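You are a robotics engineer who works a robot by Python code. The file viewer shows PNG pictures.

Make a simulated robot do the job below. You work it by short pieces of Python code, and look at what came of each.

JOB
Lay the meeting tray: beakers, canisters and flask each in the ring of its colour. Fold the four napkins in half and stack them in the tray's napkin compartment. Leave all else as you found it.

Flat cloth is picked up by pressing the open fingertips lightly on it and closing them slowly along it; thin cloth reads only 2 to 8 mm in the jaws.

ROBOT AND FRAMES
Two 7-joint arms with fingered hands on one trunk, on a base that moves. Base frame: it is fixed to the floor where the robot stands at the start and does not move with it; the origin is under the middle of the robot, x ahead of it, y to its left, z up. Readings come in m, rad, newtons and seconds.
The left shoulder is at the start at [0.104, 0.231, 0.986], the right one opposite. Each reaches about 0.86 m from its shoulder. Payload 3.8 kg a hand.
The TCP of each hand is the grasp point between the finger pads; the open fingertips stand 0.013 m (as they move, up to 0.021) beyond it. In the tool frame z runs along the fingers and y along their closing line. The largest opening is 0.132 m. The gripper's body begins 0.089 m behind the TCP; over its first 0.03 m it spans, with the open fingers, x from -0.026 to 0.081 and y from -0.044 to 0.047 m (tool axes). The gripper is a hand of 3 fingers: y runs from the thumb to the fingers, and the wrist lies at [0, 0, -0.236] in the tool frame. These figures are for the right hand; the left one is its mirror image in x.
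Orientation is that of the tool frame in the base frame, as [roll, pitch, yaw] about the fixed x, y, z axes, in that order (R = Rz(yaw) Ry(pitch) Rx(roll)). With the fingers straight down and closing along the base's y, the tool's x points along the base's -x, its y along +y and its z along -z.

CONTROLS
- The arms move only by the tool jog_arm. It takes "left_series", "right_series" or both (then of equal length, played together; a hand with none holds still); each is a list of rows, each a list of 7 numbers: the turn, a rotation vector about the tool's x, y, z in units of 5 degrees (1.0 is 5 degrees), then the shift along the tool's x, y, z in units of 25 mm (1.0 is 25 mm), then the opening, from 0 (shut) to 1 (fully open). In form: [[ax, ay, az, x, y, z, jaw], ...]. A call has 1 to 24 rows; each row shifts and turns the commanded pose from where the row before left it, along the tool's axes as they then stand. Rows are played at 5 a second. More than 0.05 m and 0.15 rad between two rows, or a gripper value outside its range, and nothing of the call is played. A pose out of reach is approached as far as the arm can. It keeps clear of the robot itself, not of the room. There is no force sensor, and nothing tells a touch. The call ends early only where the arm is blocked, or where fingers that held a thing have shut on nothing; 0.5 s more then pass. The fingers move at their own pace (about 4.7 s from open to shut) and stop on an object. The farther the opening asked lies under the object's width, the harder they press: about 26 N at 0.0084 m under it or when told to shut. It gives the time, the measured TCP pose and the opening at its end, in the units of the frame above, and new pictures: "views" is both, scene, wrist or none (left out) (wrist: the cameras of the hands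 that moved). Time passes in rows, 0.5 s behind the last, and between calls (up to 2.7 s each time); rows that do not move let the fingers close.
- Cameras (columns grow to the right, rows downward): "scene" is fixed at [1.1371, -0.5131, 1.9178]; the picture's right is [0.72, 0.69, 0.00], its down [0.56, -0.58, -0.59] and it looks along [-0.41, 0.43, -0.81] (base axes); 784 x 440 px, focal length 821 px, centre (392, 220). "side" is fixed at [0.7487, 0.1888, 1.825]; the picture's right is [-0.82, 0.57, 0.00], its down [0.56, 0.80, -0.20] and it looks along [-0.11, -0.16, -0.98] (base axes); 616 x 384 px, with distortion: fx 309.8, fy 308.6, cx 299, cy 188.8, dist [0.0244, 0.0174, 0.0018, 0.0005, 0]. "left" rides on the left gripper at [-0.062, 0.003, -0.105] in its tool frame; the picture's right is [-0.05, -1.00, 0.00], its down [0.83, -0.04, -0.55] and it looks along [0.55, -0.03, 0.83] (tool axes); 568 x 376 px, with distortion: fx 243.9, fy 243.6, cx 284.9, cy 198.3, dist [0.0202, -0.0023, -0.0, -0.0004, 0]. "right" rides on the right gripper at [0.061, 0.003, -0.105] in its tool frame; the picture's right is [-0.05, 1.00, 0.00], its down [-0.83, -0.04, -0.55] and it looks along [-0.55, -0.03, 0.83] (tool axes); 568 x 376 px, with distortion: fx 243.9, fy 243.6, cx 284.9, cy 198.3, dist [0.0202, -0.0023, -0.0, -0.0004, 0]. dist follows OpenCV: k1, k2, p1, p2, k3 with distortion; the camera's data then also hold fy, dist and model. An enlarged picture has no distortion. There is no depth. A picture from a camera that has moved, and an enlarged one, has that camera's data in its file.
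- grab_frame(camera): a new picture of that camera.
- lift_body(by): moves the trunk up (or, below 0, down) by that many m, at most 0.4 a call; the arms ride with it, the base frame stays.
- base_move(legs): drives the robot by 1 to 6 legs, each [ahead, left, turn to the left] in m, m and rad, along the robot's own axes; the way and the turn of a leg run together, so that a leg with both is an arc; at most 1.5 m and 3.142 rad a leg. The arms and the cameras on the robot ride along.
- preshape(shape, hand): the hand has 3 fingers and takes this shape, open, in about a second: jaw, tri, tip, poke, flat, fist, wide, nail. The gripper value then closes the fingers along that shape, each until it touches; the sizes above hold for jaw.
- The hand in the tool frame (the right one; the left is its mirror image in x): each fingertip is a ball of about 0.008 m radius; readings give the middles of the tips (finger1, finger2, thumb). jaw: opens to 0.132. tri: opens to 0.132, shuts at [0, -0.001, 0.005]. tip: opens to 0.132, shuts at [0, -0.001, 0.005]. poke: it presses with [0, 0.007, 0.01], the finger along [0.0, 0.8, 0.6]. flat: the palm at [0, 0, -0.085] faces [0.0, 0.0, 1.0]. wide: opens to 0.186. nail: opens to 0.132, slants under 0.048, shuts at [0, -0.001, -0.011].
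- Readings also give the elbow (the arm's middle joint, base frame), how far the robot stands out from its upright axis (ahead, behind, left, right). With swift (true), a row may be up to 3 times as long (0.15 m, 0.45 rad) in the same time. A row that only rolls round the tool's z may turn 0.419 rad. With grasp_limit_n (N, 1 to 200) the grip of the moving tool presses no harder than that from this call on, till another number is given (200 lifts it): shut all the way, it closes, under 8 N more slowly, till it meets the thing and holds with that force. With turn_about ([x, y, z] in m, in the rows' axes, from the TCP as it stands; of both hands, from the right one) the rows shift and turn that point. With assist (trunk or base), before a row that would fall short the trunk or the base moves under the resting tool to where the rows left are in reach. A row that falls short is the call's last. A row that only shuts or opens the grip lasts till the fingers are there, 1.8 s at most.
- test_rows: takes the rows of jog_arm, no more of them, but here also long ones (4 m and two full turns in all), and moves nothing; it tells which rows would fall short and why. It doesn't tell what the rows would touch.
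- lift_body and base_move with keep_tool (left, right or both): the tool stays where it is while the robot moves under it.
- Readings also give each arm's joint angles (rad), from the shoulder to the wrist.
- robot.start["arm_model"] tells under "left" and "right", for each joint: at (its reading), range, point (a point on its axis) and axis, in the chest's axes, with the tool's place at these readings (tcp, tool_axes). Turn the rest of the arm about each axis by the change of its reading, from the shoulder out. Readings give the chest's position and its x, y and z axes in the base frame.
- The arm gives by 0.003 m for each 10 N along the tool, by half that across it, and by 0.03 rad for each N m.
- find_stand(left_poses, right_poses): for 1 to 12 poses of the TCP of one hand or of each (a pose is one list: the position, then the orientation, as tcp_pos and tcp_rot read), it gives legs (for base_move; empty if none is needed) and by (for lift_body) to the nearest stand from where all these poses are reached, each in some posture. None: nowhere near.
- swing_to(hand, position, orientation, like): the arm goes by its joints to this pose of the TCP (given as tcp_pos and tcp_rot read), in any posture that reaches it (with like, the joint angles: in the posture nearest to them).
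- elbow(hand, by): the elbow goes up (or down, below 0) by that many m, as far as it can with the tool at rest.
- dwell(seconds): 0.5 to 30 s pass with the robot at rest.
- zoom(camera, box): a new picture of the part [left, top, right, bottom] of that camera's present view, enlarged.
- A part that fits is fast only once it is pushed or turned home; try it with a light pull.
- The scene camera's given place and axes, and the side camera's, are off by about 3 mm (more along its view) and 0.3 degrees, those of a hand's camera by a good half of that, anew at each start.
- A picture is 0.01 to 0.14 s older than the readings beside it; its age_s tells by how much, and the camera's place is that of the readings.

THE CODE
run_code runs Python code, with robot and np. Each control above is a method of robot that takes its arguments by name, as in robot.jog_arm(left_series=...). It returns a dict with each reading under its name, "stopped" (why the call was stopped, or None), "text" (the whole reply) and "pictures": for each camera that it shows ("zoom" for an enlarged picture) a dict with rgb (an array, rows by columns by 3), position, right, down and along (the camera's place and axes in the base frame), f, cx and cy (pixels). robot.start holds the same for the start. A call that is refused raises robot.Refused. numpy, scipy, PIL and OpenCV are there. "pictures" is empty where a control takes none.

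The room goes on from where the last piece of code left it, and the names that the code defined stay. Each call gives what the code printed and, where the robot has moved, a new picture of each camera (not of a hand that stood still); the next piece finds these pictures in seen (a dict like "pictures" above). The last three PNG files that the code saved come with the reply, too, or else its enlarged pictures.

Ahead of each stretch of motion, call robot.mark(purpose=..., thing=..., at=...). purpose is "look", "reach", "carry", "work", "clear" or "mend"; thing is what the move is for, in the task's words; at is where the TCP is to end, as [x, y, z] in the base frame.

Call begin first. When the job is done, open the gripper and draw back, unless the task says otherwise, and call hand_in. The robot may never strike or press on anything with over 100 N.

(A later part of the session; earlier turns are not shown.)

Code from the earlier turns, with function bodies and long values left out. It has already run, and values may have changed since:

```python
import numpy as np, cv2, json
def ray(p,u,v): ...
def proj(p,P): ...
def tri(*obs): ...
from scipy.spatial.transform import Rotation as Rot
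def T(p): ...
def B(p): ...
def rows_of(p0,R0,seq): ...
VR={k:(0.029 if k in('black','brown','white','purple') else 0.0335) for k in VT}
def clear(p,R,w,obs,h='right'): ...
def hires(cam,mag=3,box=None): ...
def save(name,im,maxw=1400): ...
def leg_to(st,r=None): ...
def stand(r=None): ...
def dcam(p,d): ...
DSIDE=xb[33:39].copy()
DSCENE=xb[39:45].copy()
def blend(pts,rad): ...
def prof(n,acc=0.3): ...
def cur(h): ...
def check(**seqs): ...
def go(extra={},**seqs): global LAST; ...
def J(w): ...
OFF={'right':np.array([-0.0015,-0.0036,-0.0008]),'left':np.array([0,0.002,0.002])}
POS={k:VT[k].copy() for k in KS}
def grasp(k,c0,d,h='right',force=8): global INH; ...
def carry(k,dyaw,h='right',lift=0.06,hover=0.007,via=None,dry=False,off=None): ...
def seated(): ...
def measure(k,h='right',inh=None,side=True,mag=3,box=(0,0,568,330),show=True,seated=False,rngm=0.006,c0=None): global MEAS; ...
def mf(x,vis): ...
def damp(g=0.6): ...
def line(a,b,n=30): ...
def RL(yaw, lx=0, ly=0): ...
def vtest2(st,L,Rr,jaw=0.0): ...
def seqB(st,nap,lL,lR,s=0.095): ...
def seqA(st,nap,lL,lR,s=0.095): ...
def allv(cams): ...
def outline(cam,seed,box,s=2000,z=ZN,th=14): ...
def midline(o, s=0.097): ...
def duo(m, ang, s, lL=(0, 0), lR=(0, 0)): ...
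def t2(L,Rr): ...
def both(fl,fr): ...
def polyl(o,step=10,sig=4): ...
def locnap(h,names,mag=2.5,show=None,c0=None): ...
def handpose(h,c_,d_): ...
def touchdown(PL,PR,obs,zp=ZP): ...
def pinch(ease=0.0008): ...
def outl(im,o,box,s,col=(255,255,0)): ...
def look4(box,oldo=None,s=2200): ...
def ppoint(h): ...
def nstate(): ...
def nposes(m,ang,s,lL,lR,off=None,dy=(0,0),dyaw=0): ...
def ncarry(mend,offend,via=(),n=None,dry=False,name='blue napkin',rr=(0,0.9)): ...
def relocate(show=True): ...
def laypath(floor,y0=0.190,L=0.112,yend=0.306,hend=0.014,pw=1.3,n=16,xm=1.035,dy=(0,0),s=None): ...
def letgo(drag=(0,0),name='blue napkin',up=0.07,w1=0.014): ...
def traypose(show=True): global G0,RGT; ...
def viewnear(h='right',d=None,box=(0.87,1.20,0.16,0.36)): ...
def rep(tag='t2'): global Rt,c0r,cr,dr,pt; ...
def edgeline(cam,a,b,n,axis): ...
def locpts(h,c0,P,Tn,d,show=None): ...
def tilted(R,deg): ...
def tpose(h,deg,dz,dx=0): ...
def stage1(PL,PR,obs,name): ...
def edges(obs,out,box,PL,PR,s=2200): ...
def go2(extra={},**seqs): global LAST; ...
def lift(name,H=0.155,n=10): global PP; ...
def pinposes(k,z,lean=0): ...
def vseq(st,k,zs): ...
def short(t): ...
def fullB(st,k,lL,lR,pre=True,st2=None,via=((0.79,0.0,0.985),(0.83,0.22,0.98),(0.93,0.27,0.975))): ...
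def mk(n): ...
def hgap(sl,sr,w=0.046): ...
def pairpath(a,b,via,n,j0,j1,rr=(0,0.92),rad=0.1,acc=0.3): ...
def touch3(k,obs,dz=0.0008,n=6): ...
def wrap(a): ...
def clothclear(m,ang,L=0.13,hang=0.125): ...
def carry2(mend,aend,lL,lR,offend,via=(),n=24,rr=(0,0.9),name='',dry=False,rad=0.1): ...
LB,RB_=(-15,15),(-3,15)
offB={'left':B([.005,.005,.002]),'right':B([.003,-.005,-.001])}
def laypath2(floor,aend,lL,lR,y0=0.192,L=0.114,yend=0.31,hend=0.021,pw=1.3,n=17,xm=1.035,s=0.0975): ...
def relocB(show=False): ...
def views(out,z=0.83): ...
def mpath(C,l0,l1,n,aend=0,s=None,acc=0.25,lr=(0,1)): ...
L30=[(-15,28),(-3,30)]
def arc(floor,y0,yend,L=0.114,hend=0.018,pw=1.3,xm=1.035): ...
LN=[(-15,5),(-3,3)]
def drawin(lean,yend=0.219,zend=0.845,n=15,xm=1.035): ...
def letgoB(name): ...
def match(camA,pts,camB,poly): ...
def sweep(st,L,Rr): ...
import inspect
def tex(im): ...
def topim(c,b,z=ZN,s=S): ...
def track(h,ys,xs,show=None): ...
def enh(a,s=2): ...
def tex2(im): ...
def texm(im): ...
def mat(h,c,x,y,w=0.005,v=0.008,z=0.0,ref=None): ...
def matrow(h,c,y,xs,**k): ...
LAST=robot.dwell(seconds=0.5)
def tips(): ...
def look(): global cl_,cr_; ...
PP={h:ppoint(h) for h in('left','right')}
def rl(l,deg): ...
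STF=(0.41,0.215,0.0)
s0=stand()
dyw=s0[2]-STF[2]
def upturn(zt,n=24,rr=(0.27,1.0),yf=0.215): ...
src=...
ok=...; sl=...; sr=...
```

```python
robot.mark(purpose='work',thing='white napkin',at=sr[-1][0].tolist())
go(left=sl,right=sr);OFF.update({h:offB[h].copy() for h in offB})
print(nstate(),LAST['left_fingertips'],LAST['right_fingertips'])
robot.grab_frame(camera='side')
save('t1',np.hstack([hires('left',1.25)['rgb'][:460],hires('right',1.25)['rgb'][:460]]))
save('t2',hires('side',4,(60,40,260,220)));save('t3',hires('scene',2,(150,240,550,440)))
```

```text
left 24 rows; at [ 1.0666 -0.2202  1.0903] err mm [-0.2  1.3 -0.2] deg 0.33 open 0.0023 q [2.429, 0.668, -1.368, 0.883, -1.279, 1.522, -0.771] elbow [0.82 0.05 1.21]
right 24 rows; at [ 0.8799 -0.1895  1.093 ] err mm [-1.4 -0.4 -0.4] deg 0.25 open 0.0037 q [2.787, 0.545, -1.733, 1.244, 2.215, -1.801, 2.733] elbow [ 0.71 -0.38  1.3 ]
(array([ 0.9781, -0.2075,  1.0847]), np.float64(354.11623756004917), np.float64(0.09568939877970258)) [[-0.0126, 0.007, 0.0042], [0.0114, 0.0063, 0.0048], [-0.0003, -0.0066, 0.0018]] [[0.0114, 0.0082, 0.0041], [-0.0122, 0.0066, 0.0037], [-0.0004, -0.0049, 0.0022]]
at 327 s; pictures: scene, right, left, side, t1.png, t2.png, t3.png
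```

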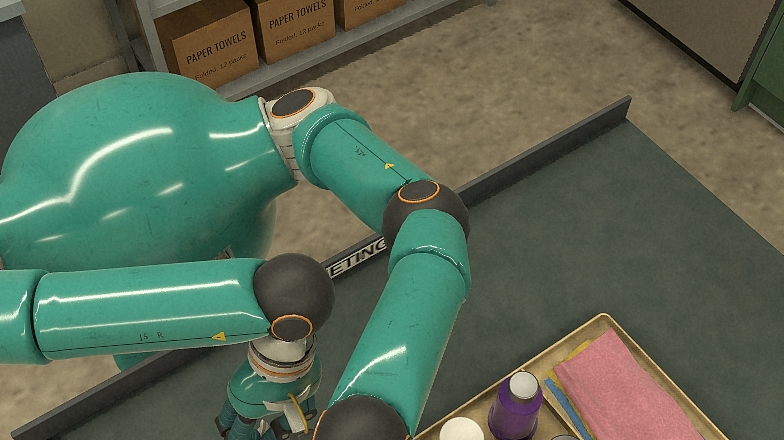

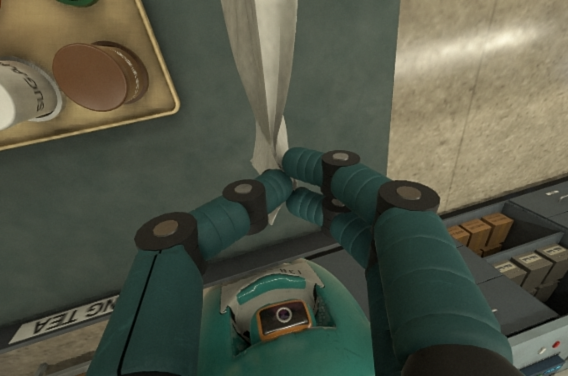

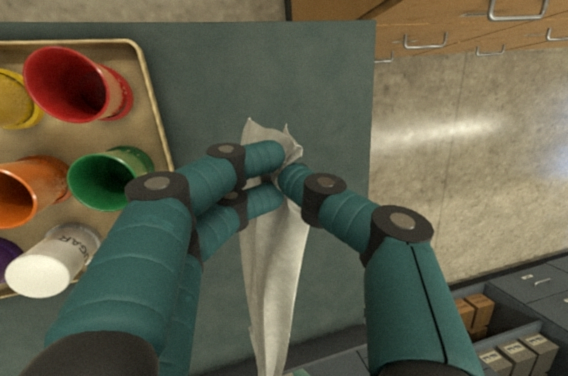

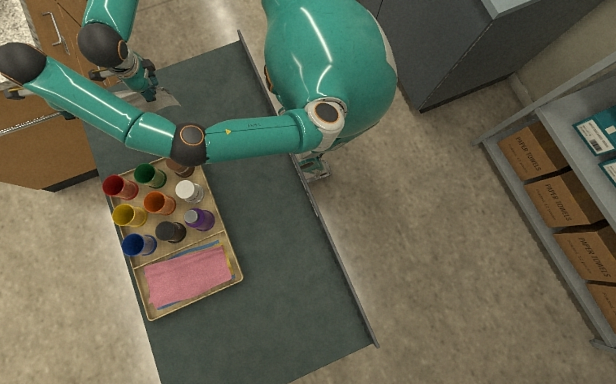

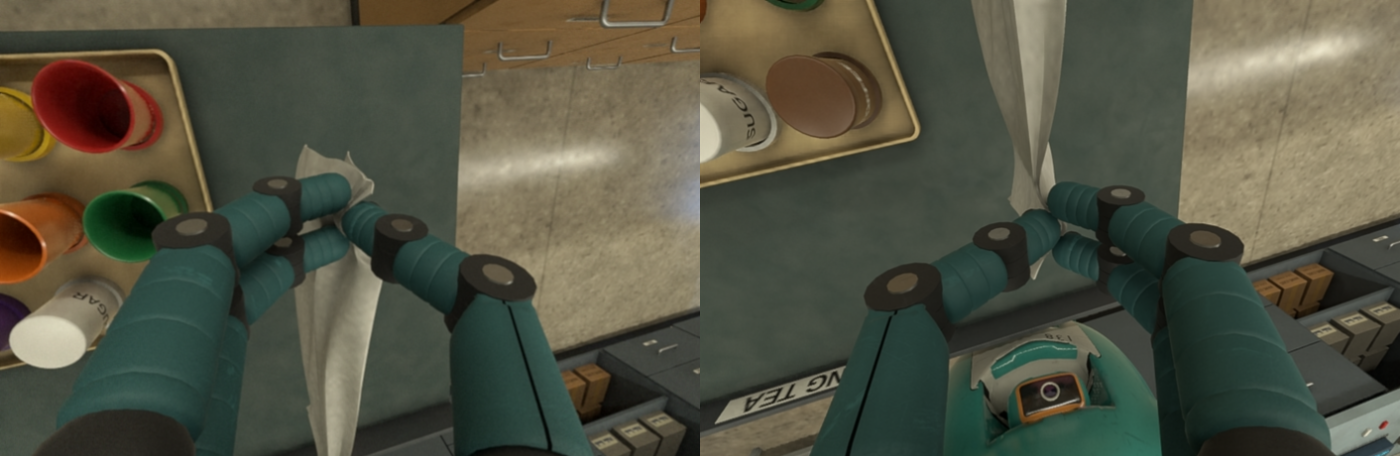

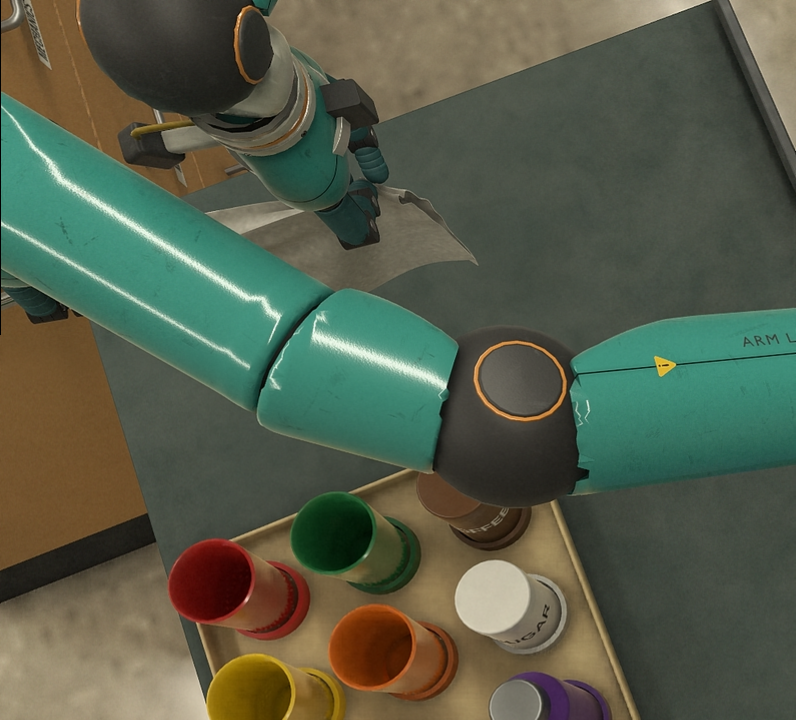

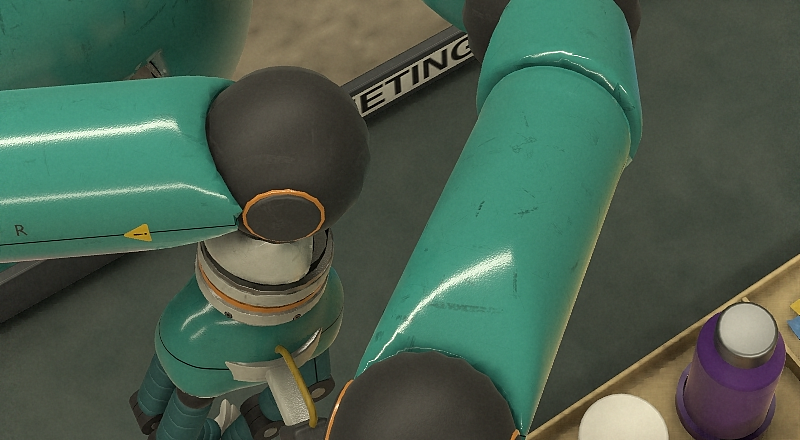

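```python
STF=(0.409,0.215,0.0);lg=leg_to(STF);print(lg,sweep(STF,cur('left'),cur('right')))
robot.mark(purpose='carry',thing='white napkin',at=B([0.885,0.225,1.093]).tolist())
LAST=robot.base_move(legs=[lg]);print(LAST['stopped'],stand(),LAST['left_opening'],LAST['right_opening'])
print(nstate())
robot.grab_frame(camera='side')
out=relocB(show=False)
save('t1',np.hstack([hires('left',1.25)['rgb'][:460],hires('right',1.25)['rgb'][:460]]))
save('t2',hires('scene',2,(392,180,784,440)));save('t3',hires('side',4,(60,180,280,370)))
```

```text
[-0.02322504026079021, 0.3682830109591962, 0.11256048976068023] (np.float64(0.13162170815122737), 'purple')
None (0.4081, 0.215, -0.09) 0.0023 0.0037
(array([0.9789, 0.2188, 1.0847]), np.float64(0.14248109700250144), np.float64(0.09627640523749541))
cam left shift(table) mm [-0.15  2.01  5.48] rot mrad [ 4.3 -3.9 -3.2] n 561 med 0.269 in 0.64
cam right shift(table) mm [ 1.29 -3.21 -1.59] rot mrad [-5.2 -8.2  2.5] n 151 med 0.269 in 0.62
{'right': array([ 1.2, -4.5, -1.8]), 'left': array([1.1, 5.5, 4.7])} (array([0.9761, 0.2193, 1.0856]), np.float64(0.14904573467667495), np.float64(0.09520531258447372))
at 332 s; pictures: scene, right, left, side, t1.png, t2.png, t3.png
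```

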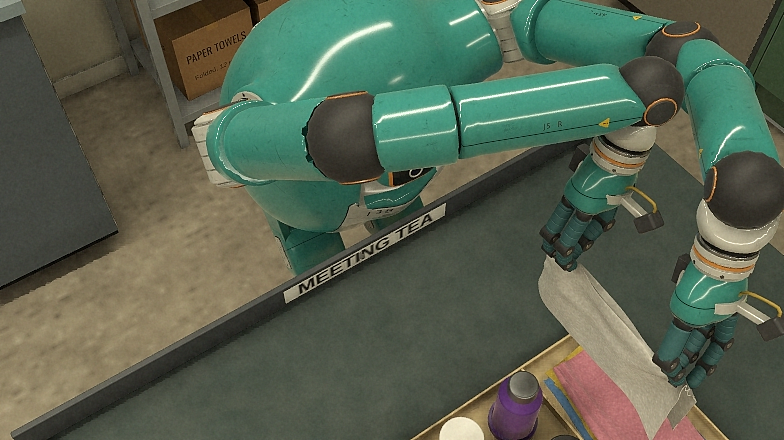

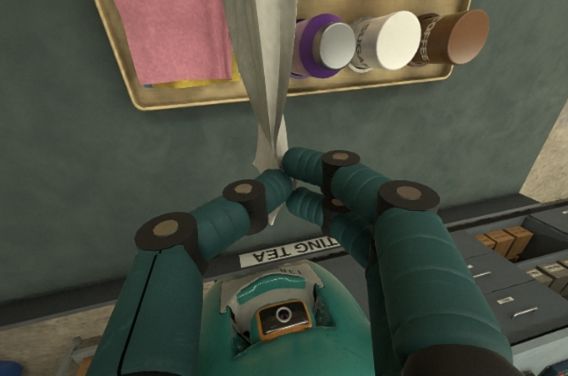

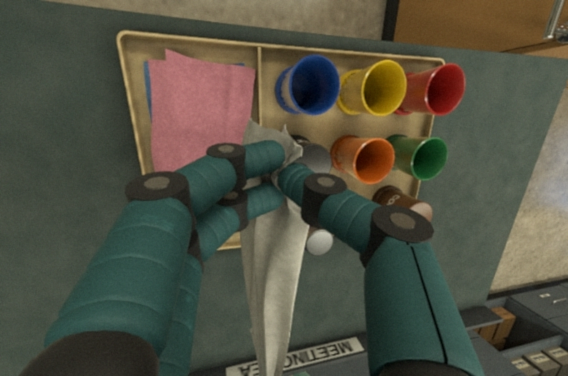

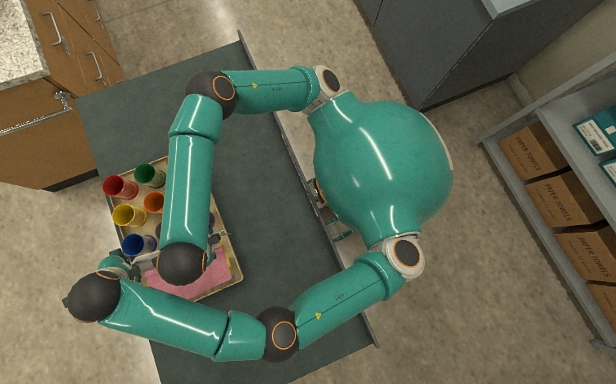

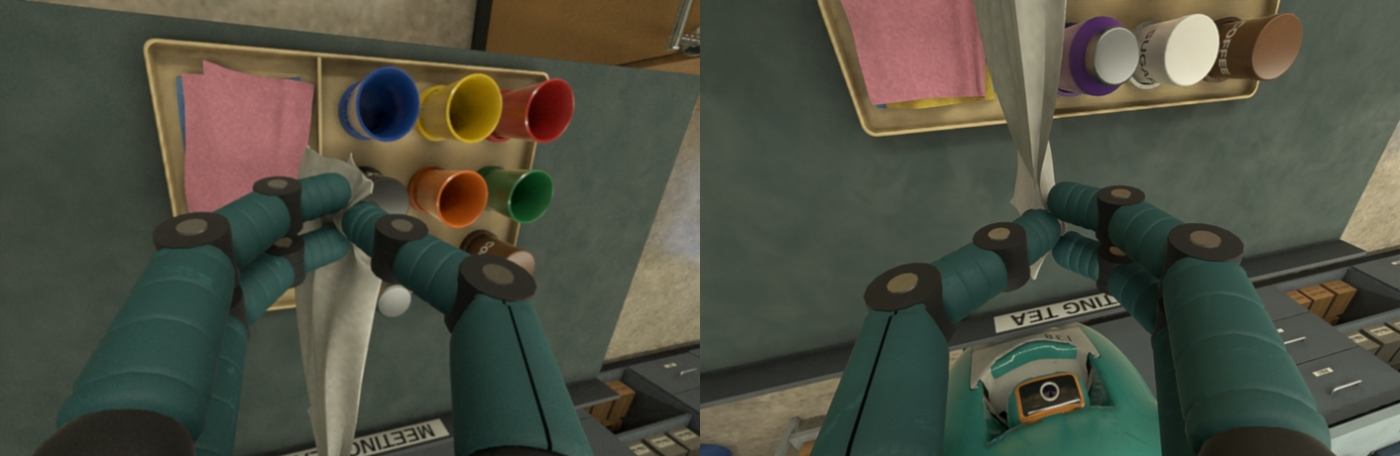

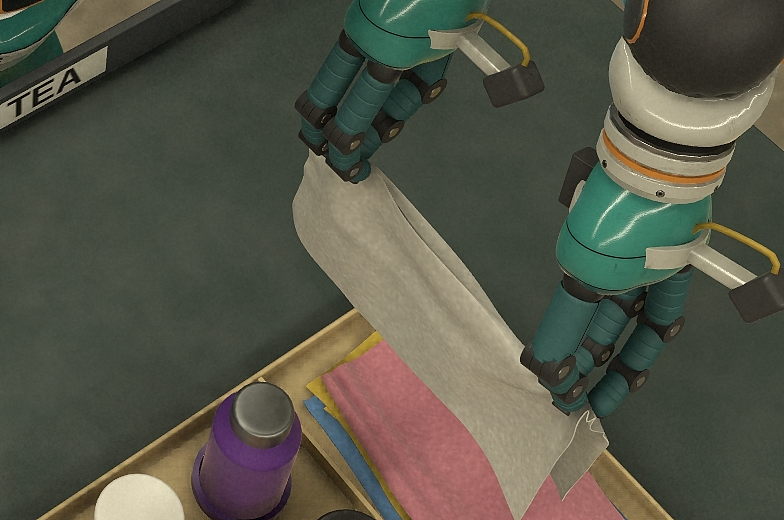

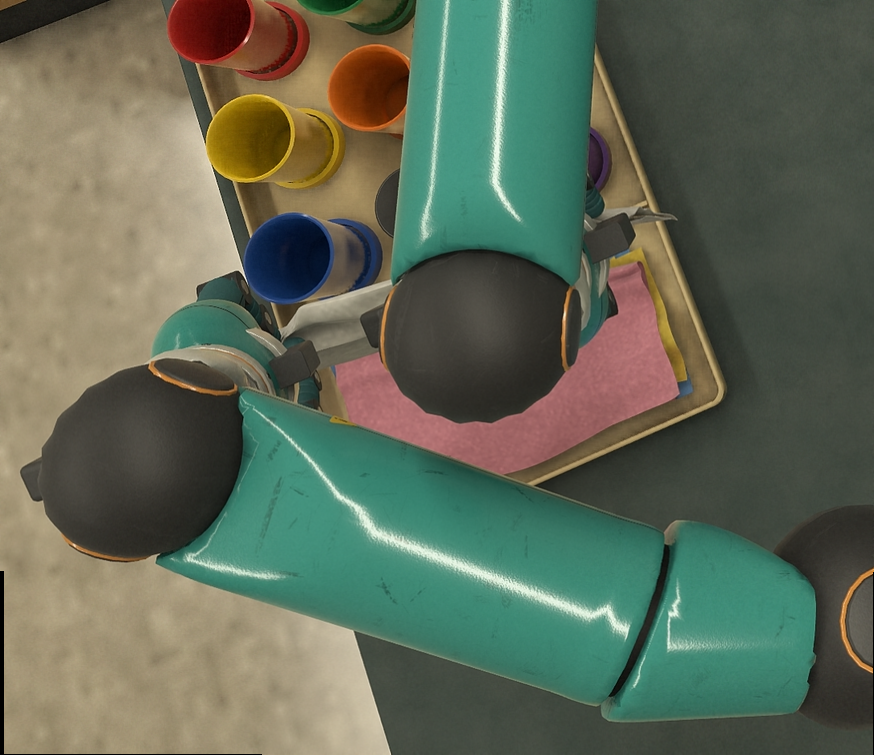

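```python
CS=dcam(hires('scene',5,(520,240,720,440)),DSCENE);CLh=dcam(hires('left',4,(215,100,355,376)),out['left'][2]);CRh=dcam(hires('right',4,(205,0,345,240)),out['right'][2]);CSd=dcam(hires('side',6,(190,215,290,278)),DSIDE)
def gm(a): return (255*(a/255.)**0.75).astype(np.uint8)
save('t1',gm(CS['rgb']));H=max(CLh['rgb'].shape[0],CRh['rgb'].shape[0])
pad=lambda a:np.vstack([a,np.zeros((H-a.shape[0],a.shape[1],3),np.uint8)])
save('t2',gm(np.hstack([pad(CLh['rgb']),pad(CRh['rgb'])])));save('t3',gm(CSd['rgb']));print(CS['rgb'].shape,CLh['rgb'].shape,CRh['rgb'].shape,CSd['rgb'].shape)
```

```text
(1000, 999, 3) (1101, 568, 3) (957, 570, 3) (385, 616, 3)
at 332 s; pictures: t1.png, t2.png, t3.png
```

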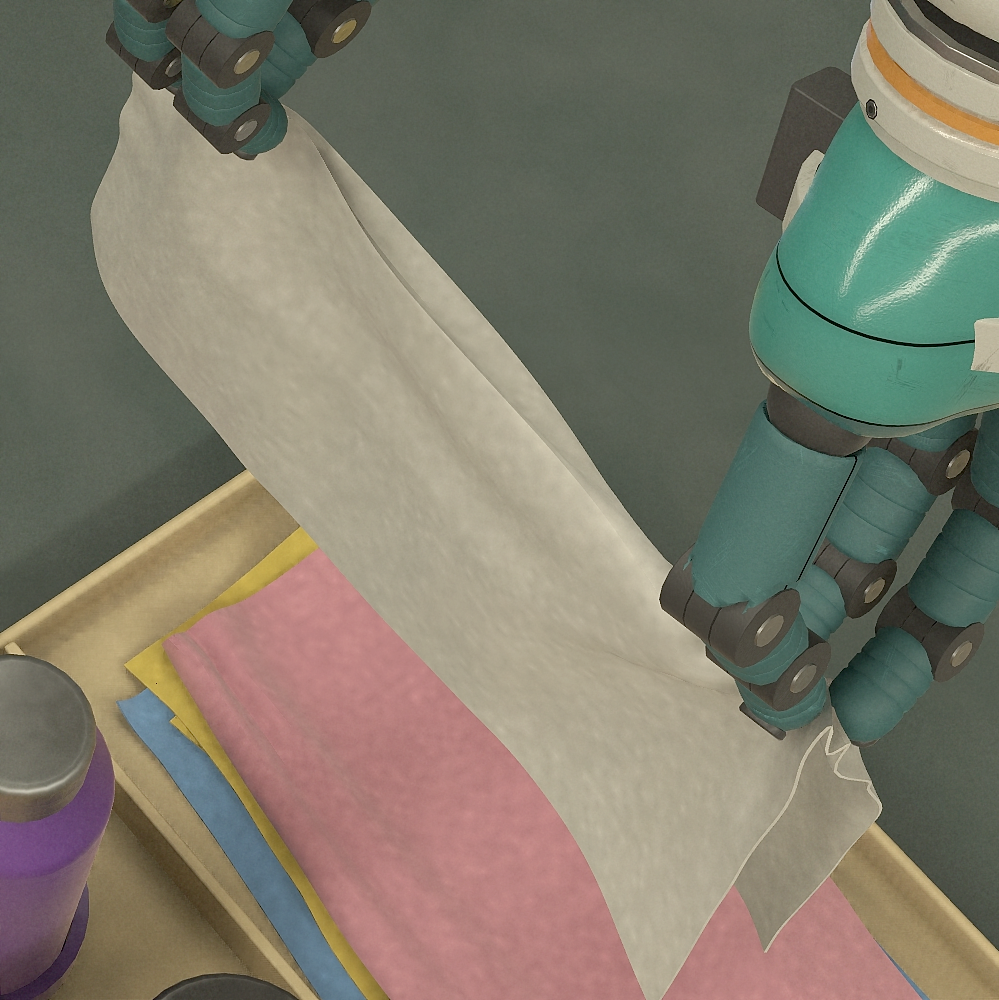

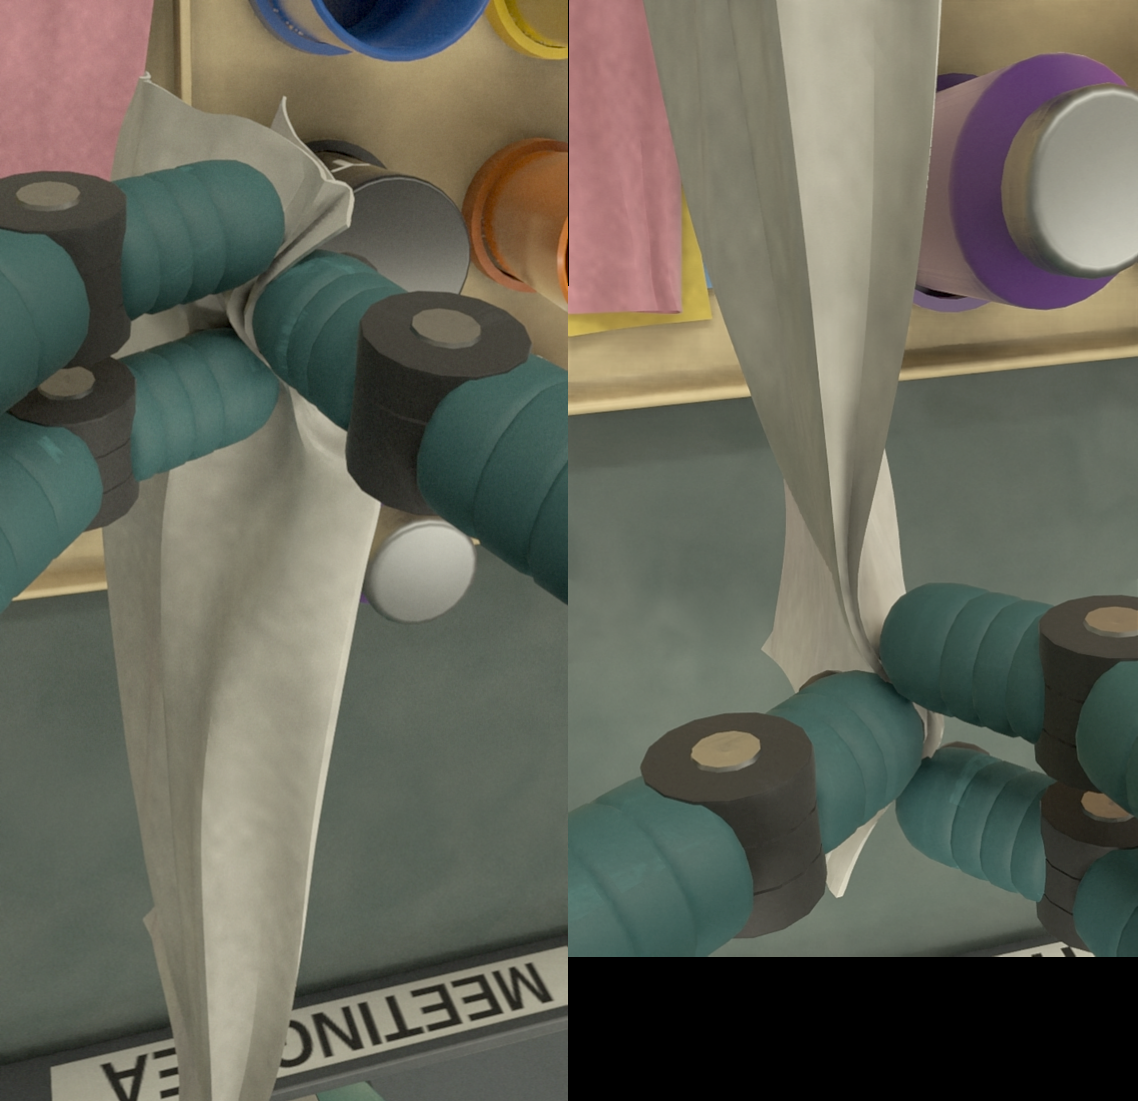

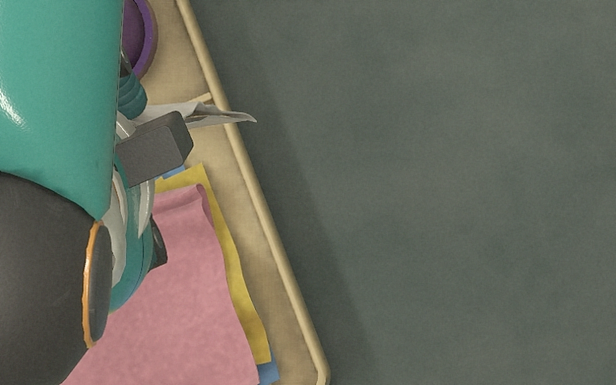

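```python
def P3(*o):
    X,e=tri(*o);return T(X).round(4),e
print('far -y corner',P3((CS,653,1005),(CLh,284,98)))
print('far +y corner',P3((CS,767,952),(CLh,145,76)),P3((CS,880,815),(CLh,145,76)))
print('near corner',P3((CRh,763-568,650),(CSd,256,121)),P3((CRh,763-568,650),(CLh,145,920)),P3((CLh,145,920),(CSd,256,121)))
print('near apex',P3((CRh,838-568,896),(CS,133,75)))
for u,v in((767,952),(880,815),(92,215),(125,325),(250,470),(400,635),(520,765),(590,870)):
    o,d=ray(CS,u,v);o=T(o);d=T(d);print((u,v),[ (o+d*(y-o[1])/d[1]).round(3).tolist() for y in(0.21,0.22,0.235)])
print({h:T(cur(h)[0]+OFF[h]+cur(h)[1]@PP[h]).round(4) for h in PP})
```

```text
far -y corner (array([1.0918, 0.1895, 0.987 ]), [0.0003, 0.0003])
far +y corner (array([1.0969, 0.2207, 0.9875]), [0.001, 0.001]) (array([1.0978, 0.2294, 1.0557]), [0.0003, 0.0003])
near corner (array([0.8482, 0.2265, 0.9749]), [0.0001, 0.0001]) (array([0.8482, 0.2263, 0.9748]), [0.0, 0.0]) (array([0.8483, 0.2265, 0.9748]), [0.0002, 0.0002])
near apex (array([0.8452, 0.2249, 1.0594]), [0.0089, 0.0089])
(767, 952) [[1.101, 0.21, 1.008], [1.098, 0.22, 0.989], [1.094, 0.235, 0.96]]
(880, 815) [[1.103, 0.21, 1.09], [1.1, 0.22, 1.072], [1.097, 0.235, 1.046]]
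(92, 215) [[0.86, 0.21, 1.01], [0.853, 0.22, 0.99], [0.841, 0.235, 0.962]]
(125, 325) [[0.88, 0.21, 0.981], [0.873, 0.22, 0.961], [0.862, 0.235, 0.932]]
(250, 470) [[0.93, 0.21, 0.978], [0.924, 0.22, 0.959], [0.915, 0.235, 0.929]]
(400, 635) [[0.986, 0.21, 0.978], [0.981, 0.22, 0.959], [0.974, 0.235, 0.929]]
(520, 765) [[1.029, 0.21, 0.979], [1.025, 0.22, 0.959], [1.019, 0.235, 0.93]]
(590, 870) [[1.056, 0.21, 0.969], [1.053, 0.22, 0.949], [1.048, 0.235, 0.919]]
{'left': array([1.0713, 0.2196, 1.0873]), 'right': array([0.8809, 0.2191, 1.084 ])}
at 332 s; pictures: none, as the robot has not moved
```

```python
print(VR['blue'],VR['black'],VR['purple'])
m0,a0,s0=nstate();XM=1.039
C=blend([m0,[1.025,0.208,1.03],[XM,0.197,0.967],[XM,0.235,0.941],[XM,0.252,0.929]],[0.05,0.014,0.01])
sl,sr,ok=mpath(C,[LB,RB_],[LB,RB_],16,0,0.096,acc=0.22)
r=np.array(rows_of(*cur('right'),sr)+rows_of(*cur('left'),sl));print(np.linalg.norm(r[:,3:6],axis=1).max()*0.025,np.linalg.norm(r[:,:3],axis=1).max()*5)
if ok:
    robot.mark(purpose='carry',thing='white napkin',at=nposes([XM,0.315,0.858],0,0.096,LB,RB_)[1][0].tolist())
    go(left=sl,right=sr);robot.grab_frame(camera='side');out=relocB();views(out,0.84)
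```

```text
0.0335 0.029 0.029
every row is in reach (np.float64(0.03437137472683302), 'purple') gap 0.033
0.015040273521295125 0.21897815151073666
left 16 rows; at [1.1323 0.2488 0.9318] err mm [ 0.4  0.3 -0. ] deg 0.39 open 0.0023 q [2.166, 0.634, -1.408, 0.81, -1.363, 1.279, -0.922] elbow [0.82 0.47 1.13]
right 16 rows; at [0.9417 0.2595 0.9384] err mm [ 0.3 -0.2  0.2] deg 0.22 open 0.0037 q [2.525, 0.361, -1.808, 1.112, 2.046, -1.588, 2.716] elbow [0.78 0.06 1.21]
cam left shift(table) mm [2.51 2.34 5.44] rot mrad [ 4.8 -2.5 -3.4] n 422 med 0.145 in 0.84
cam right shift(table) mm [ 6.37 -4.11  1.31] rot mrad [-1.7 -1.9  0.7] n 232 med 0.142 in 0.83
{'right': array([ 5.6, -4.9,  1.3]), 'left': array([3.6, 5.9, 4.7])} (array([1.0428, 0.252 , 0.9307]), np.float64(0.4172256337192857), np.float64(0.09510901962448062))
at 336 s; pictures: scene, right, left, side, t1.png, t2.png, t3.png
```

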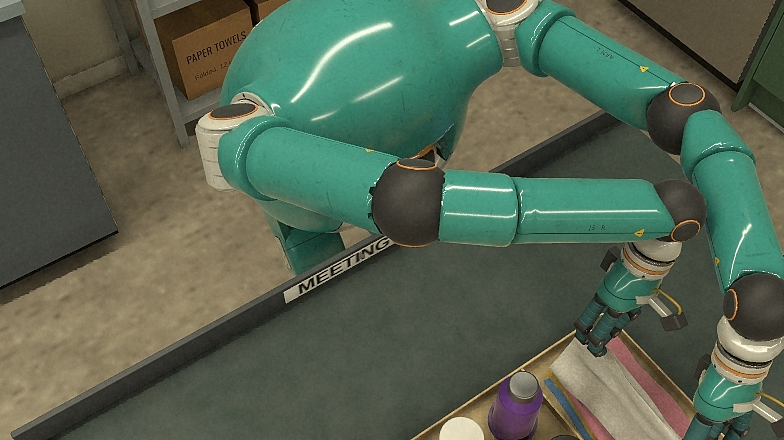

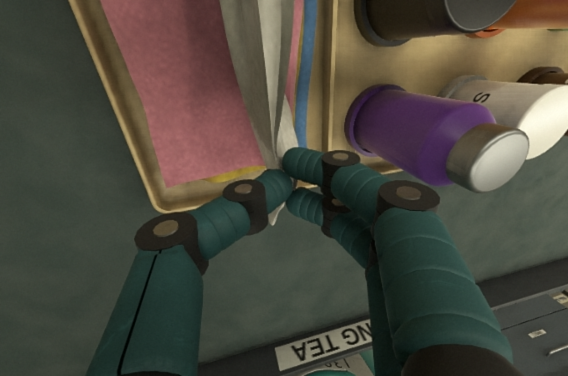

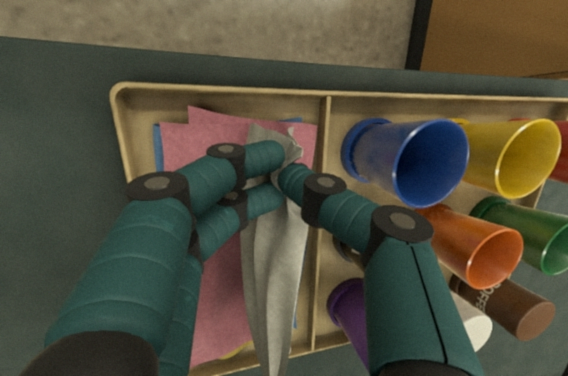

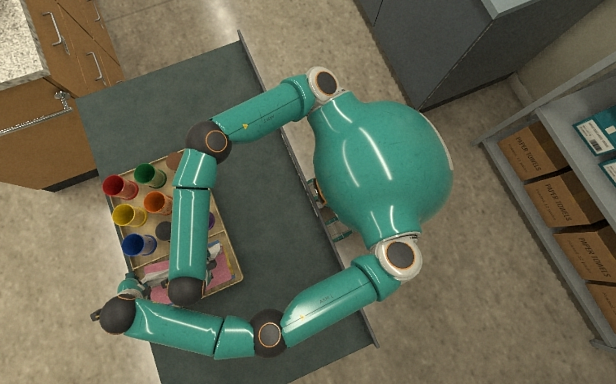

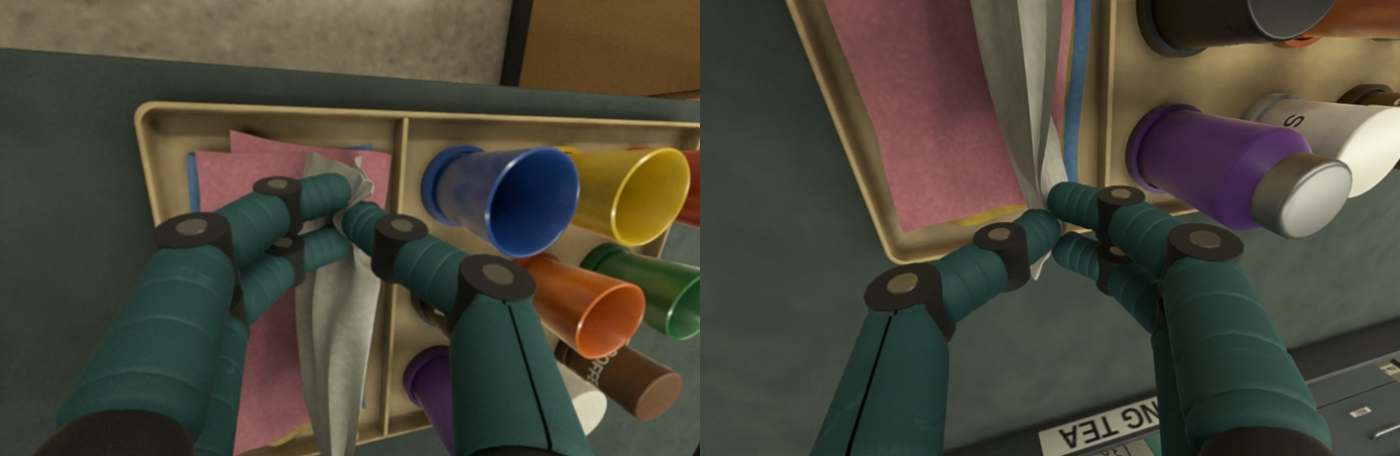

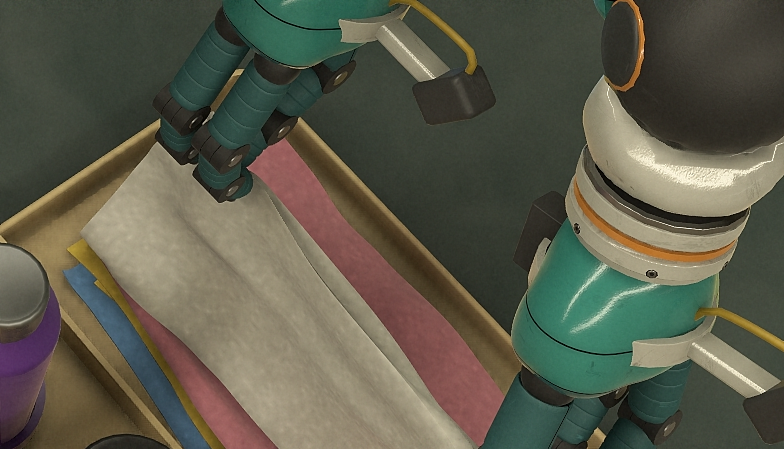

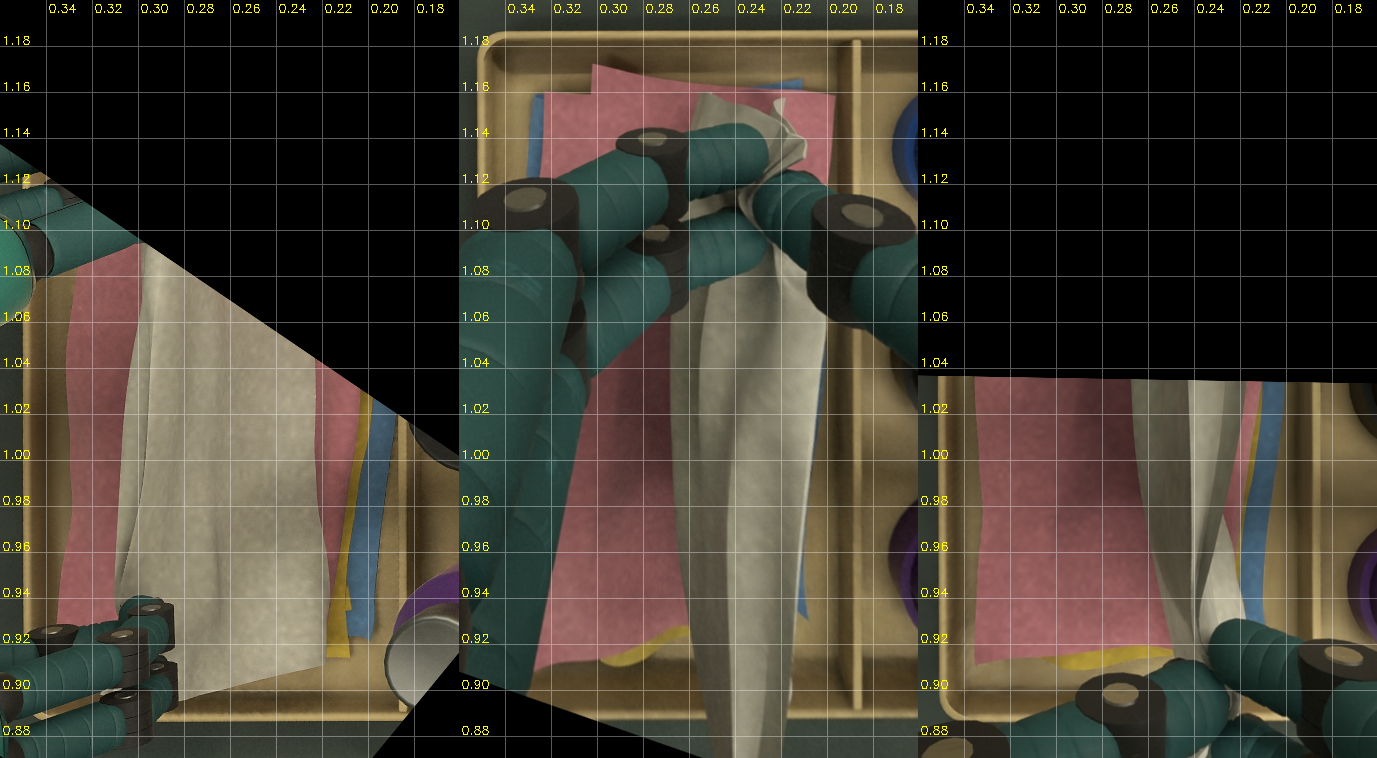

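```python
C2=dcam(hires('left',6,(225,105,320,168)),out['left'][2])
box=[225,105,320,168]
old=CLh['rgb'][0:270,40:420]
save('t1',np.hstack([gm(cv2.resize(old,None,fx=2.2,fy=2.2))[:560],gm(cv2.resize(C2['rgb'],None,fx=1.467,fy=1.467))[:560]]) if cv2.resize(C2['rgb'],None,fx=1.467,fy=1.467).shape[0]>=560 else gm(C2['rgb']))
save('t2',gm(hires('side',6,(110,250,210,313))['rgb']))
print(C2['rgb'].shape,{h:T(cur(h)[0]+OFF[h]+cur(h)[1]@PP[h]).round(4) for h in PP})
for nm,X in(('-y',[1.0918,0.1895,0.987]),('+y',[1.0969,0.2207,0.9875]),('kink',[1.0978,0.2294,1.0557])):
    P=np.array(X)-[1.0713,0.2196,1.0873]+T(cur('left')[0]+OFF['left']+cur('left')[1]@PP['left']);print(nm,P.round(4),proj(C2,B(P)[None]))
save('t3',gm(C2['rgb']))
```

```text
(378, 569, 3) {'left': array([1.138 , 0.2527, 0.929 ]), 'right': array([0.9477, 0.2513, 0.9323])}
-y [1.1585 0.2226 0.8287] [[361.3601 120.1663]]
+y [1.1636 0.2538 0.8292] [[152.2893  82.0396]]
kink [1.1645 0.2625 0.8974] [[152.7374  81.4061]]
at 336 s; pictures: t1.png, t2.png, t3.png
```

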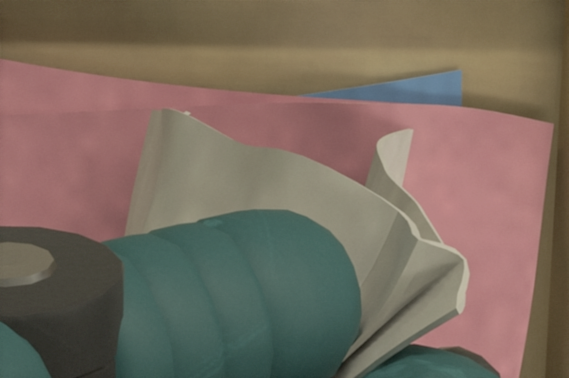

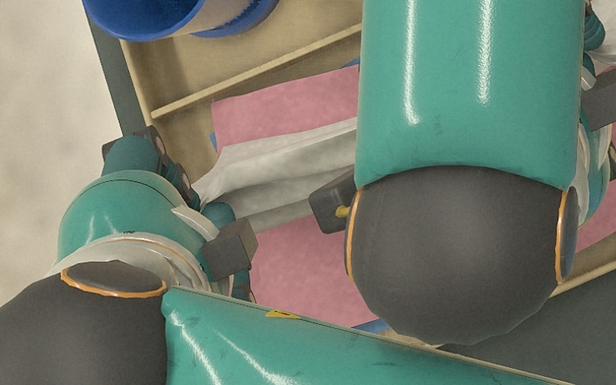

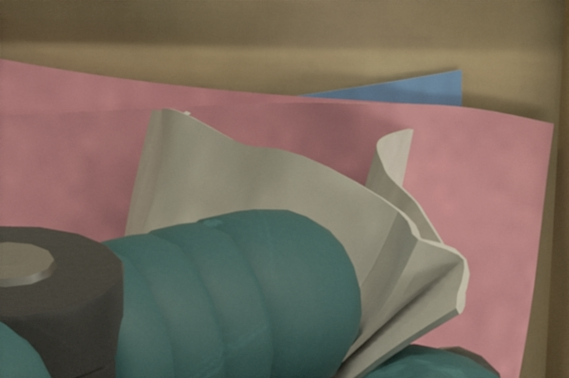

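```python
def pinch(h): return T(cur(h)[0]+OFF[h]+cur(h)[1]@PP[h])
def twopath(CL_,CR_,lL=LB,lR=RB_,D=None,xm=None):
    P0,Q0=pinch('left'),pinch('right');D=D or np.linalg.norm(P0-Q0);x0=(P0[0]+Q0[0])/2;sl=[];sr=[];n=len(CL_)
    for i,((yl,zl),(yr,zr)) in enumerate(zip(CL_,CR_)):
        dx=np.sqrt(D*D-(yl-yr)**2-(zl-zr)**2);an=np.degrees(np.arctan2(yl-yr,dx))*0.5;x=x0+((xm or x0)-x0)*min(1,(i+1)/4)
        for h,P,R,o in(('left',[x+dx/2,yl,zl],RL(an,*lL),sl),('right',[x-dx/2,yr,zr],RL(an-180,*lR),sr)):
            o.append((B(P)-R@PP[h]-OFF[h],R,0))
    t=check(left=sl,right=sr);cl=min((clear(pp+OFF[h],RR_,0.01,POS,h) for h,sq in(('left',sl),('right',sr)) for pp,RR_,jj in sq),key=lambda x:x[0]);print(t[:400],cl,hgap(sl,sr,0.01).min())
    return sl,sr,('every row' in t and cl[0]>0.01)
CL_=[(0.2515,0.9345),(0.245,0.9395),(0.234,0.941),(0.2235,0.9395),(0.2195,0.934),(0.2225,0.928),(0.232,0.9225),(0.245,0.916),(0.260,0.907),(0.275,0.896),(0.290,0.883),(0.303,0.871),(0.313,0.861),(0.319,0.8555),(0.321,0.8535)]
CR_=[(0.2513,0.9323)]*6+[(0.253,0.931),(0.259,0.926),(0.269,0.917),(0.281,0.905),(0.294,0.890),(0.306,0.876),(0.315,0.865),(0.3205,0.859),(0.3225,0.857)]
sl,sr,ok=twopath(CL_,CR_,xm=1.041)
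if ok:
    robot.mark(purpose='mend',thing='white napkin',at=sl[5][0].tolist());go(left=sl[:5],right=sr[:5])
    robot.grab_frame(camera='side')
    C2=dcam(hires('left',6,(225,105,320,168)),out['left'][2]);save('t3',gm(C2['rgb']))
    for nm,X in(('-y',[1.0918,0.1895,0.987]),('+y',[1.0969,0.2207,0.9875])):
        P=np.array(X)-[1.0713,0.2196,1.0873]+pinch('left');print(nm,P.round(4),proj(C2,B(P)[None]))
    save('t1',gm(hires('left',2)['rgb']));save('t2',gm(hires('scene',3,(523,290,784,440))['rgb']))
```

```text
left hand would fall short: row 2, 3, 4, 5 (row 2: the arm would meet the other arm; short by 0.005 m and 0.017 rad; another posture of the arm reaches the last pose; with assist the robot looks for a place from which the rows are in reach) (np.float64(0.04815442703404181), 'blue') 0.033
at 336 s; pictures: scene, side
```

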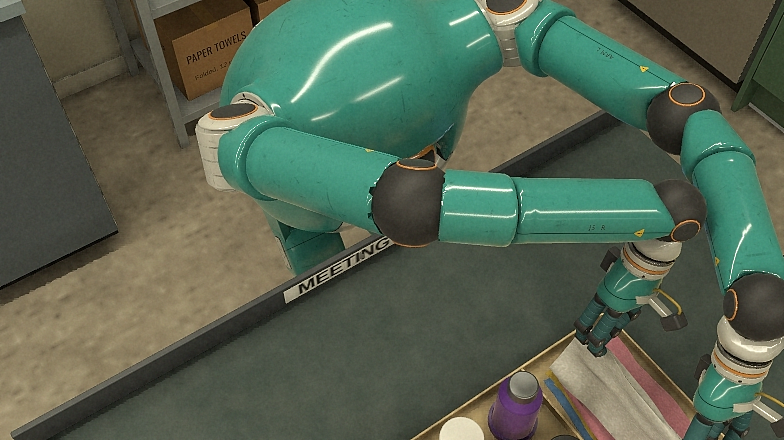

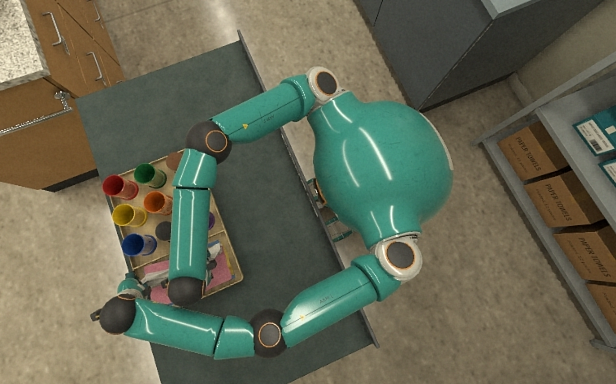

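```python
def twopath(CL_,CR_,lL=LB,lR=RB_,D=None,xm=None):
    P0,Q0=pinch('left'),pinch('right');D=D or np.linalg.norm(P0-Q0);x0=(P0[0]+Q0[0])/2;sl=[];sr=[];n=len(CL_)
    for i,((yl,zl),(yr,zr)) in enumerate(zip(CL_,CR_)):
        dx=np.sqrt(D*D-(yl-yr)**2-(zl-zr)**2);an=np.degrees(np.arctan2(yl-yr,dx))*0.5;x=x0+((xm or x0)-x0)*min(1,(i+1)/4);e=np.degrees(max(yr-yl,0)/0.225)
        for h,P,R,o in(('left',[x+dx/2,yl,zl],RL(an,lL[0],lL[1]+e),sl),('right',[x-dx/2,yr,zr],RL(an-180,*lR),sr)):
            o.append((B(P)-R@PP[h]-OFF[h],R,0))
    t=check(left=sl,right=sr);cl=min((clear(pp+OFF[h],RR_,0.01,POS,h) for h,sq in(('left',sl),('right',sr)) for pp,RR_,jj in sq),key=lambda x:x[0]);print(t[:400],cl,hgap(sl,sr,0.01).min())
    return sl,sr,('every row' in t and cl[0]>0.01)
sl,sr,ok=twopath(CL_,CR_,xm=1.041)
if ok:
    robot.mark(purpose='mend',thing='white napkin',at=sl[5][0].tolist());go(left=sl[:6],right=sr[:6])
    robot.grab_frame(camera='side')
    C2=dcam(hires('left',4,(215,95,357,190)),out['left'][2]);save('t3',gm(C2['rgb']))
    for nm,X in(('-y',[1.0918,0.1895,0.987]),('+y',[1.0969,0.2207,0.9875])):
        P=np.array(X)-[1.0713,0.2196,1.0873]+pinch('left');print(nm,P.round(4),proj(C2,B(P)[None]))
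    save('t1',gm(hires('side',6,(110,240,210,303))['rgb']));save('t2',gm(hires('scene',3,(523,290,784,440))['rgb']))
```

```text
every row is in reach (np.float64(0.049677985290371124), 'blue') 0.034
left 6 rows; at [1.1293 0.2193 0.9305] err mm [-0.2 -0.2 -0. ] deg 0.6 open 0.0023 q [2.128, 0.614, -1.34, 0.787, -1.306, 1.236, -1.023] elbow [0.82 0.46 1.11]
right 6 rows; at [0.9411 0.2592 0.9383] err mm [-0.  -0.2 -0.1] deg 0.12 open 0.0037 q [2.536, 0.356, -1.834, 1.11, 2.073, -1.576, 2.784] elbow [0.78 0.07 1.21]
-y [1.1552 0.1921 0.8277] [[220.452 112.313]]
+y [1.1603 0.2233 0.8282] [[ 78.2145 100.5663]]
at 337 s; pictures: scene, right, left, side, t3.png, t1.png, t2.png
```

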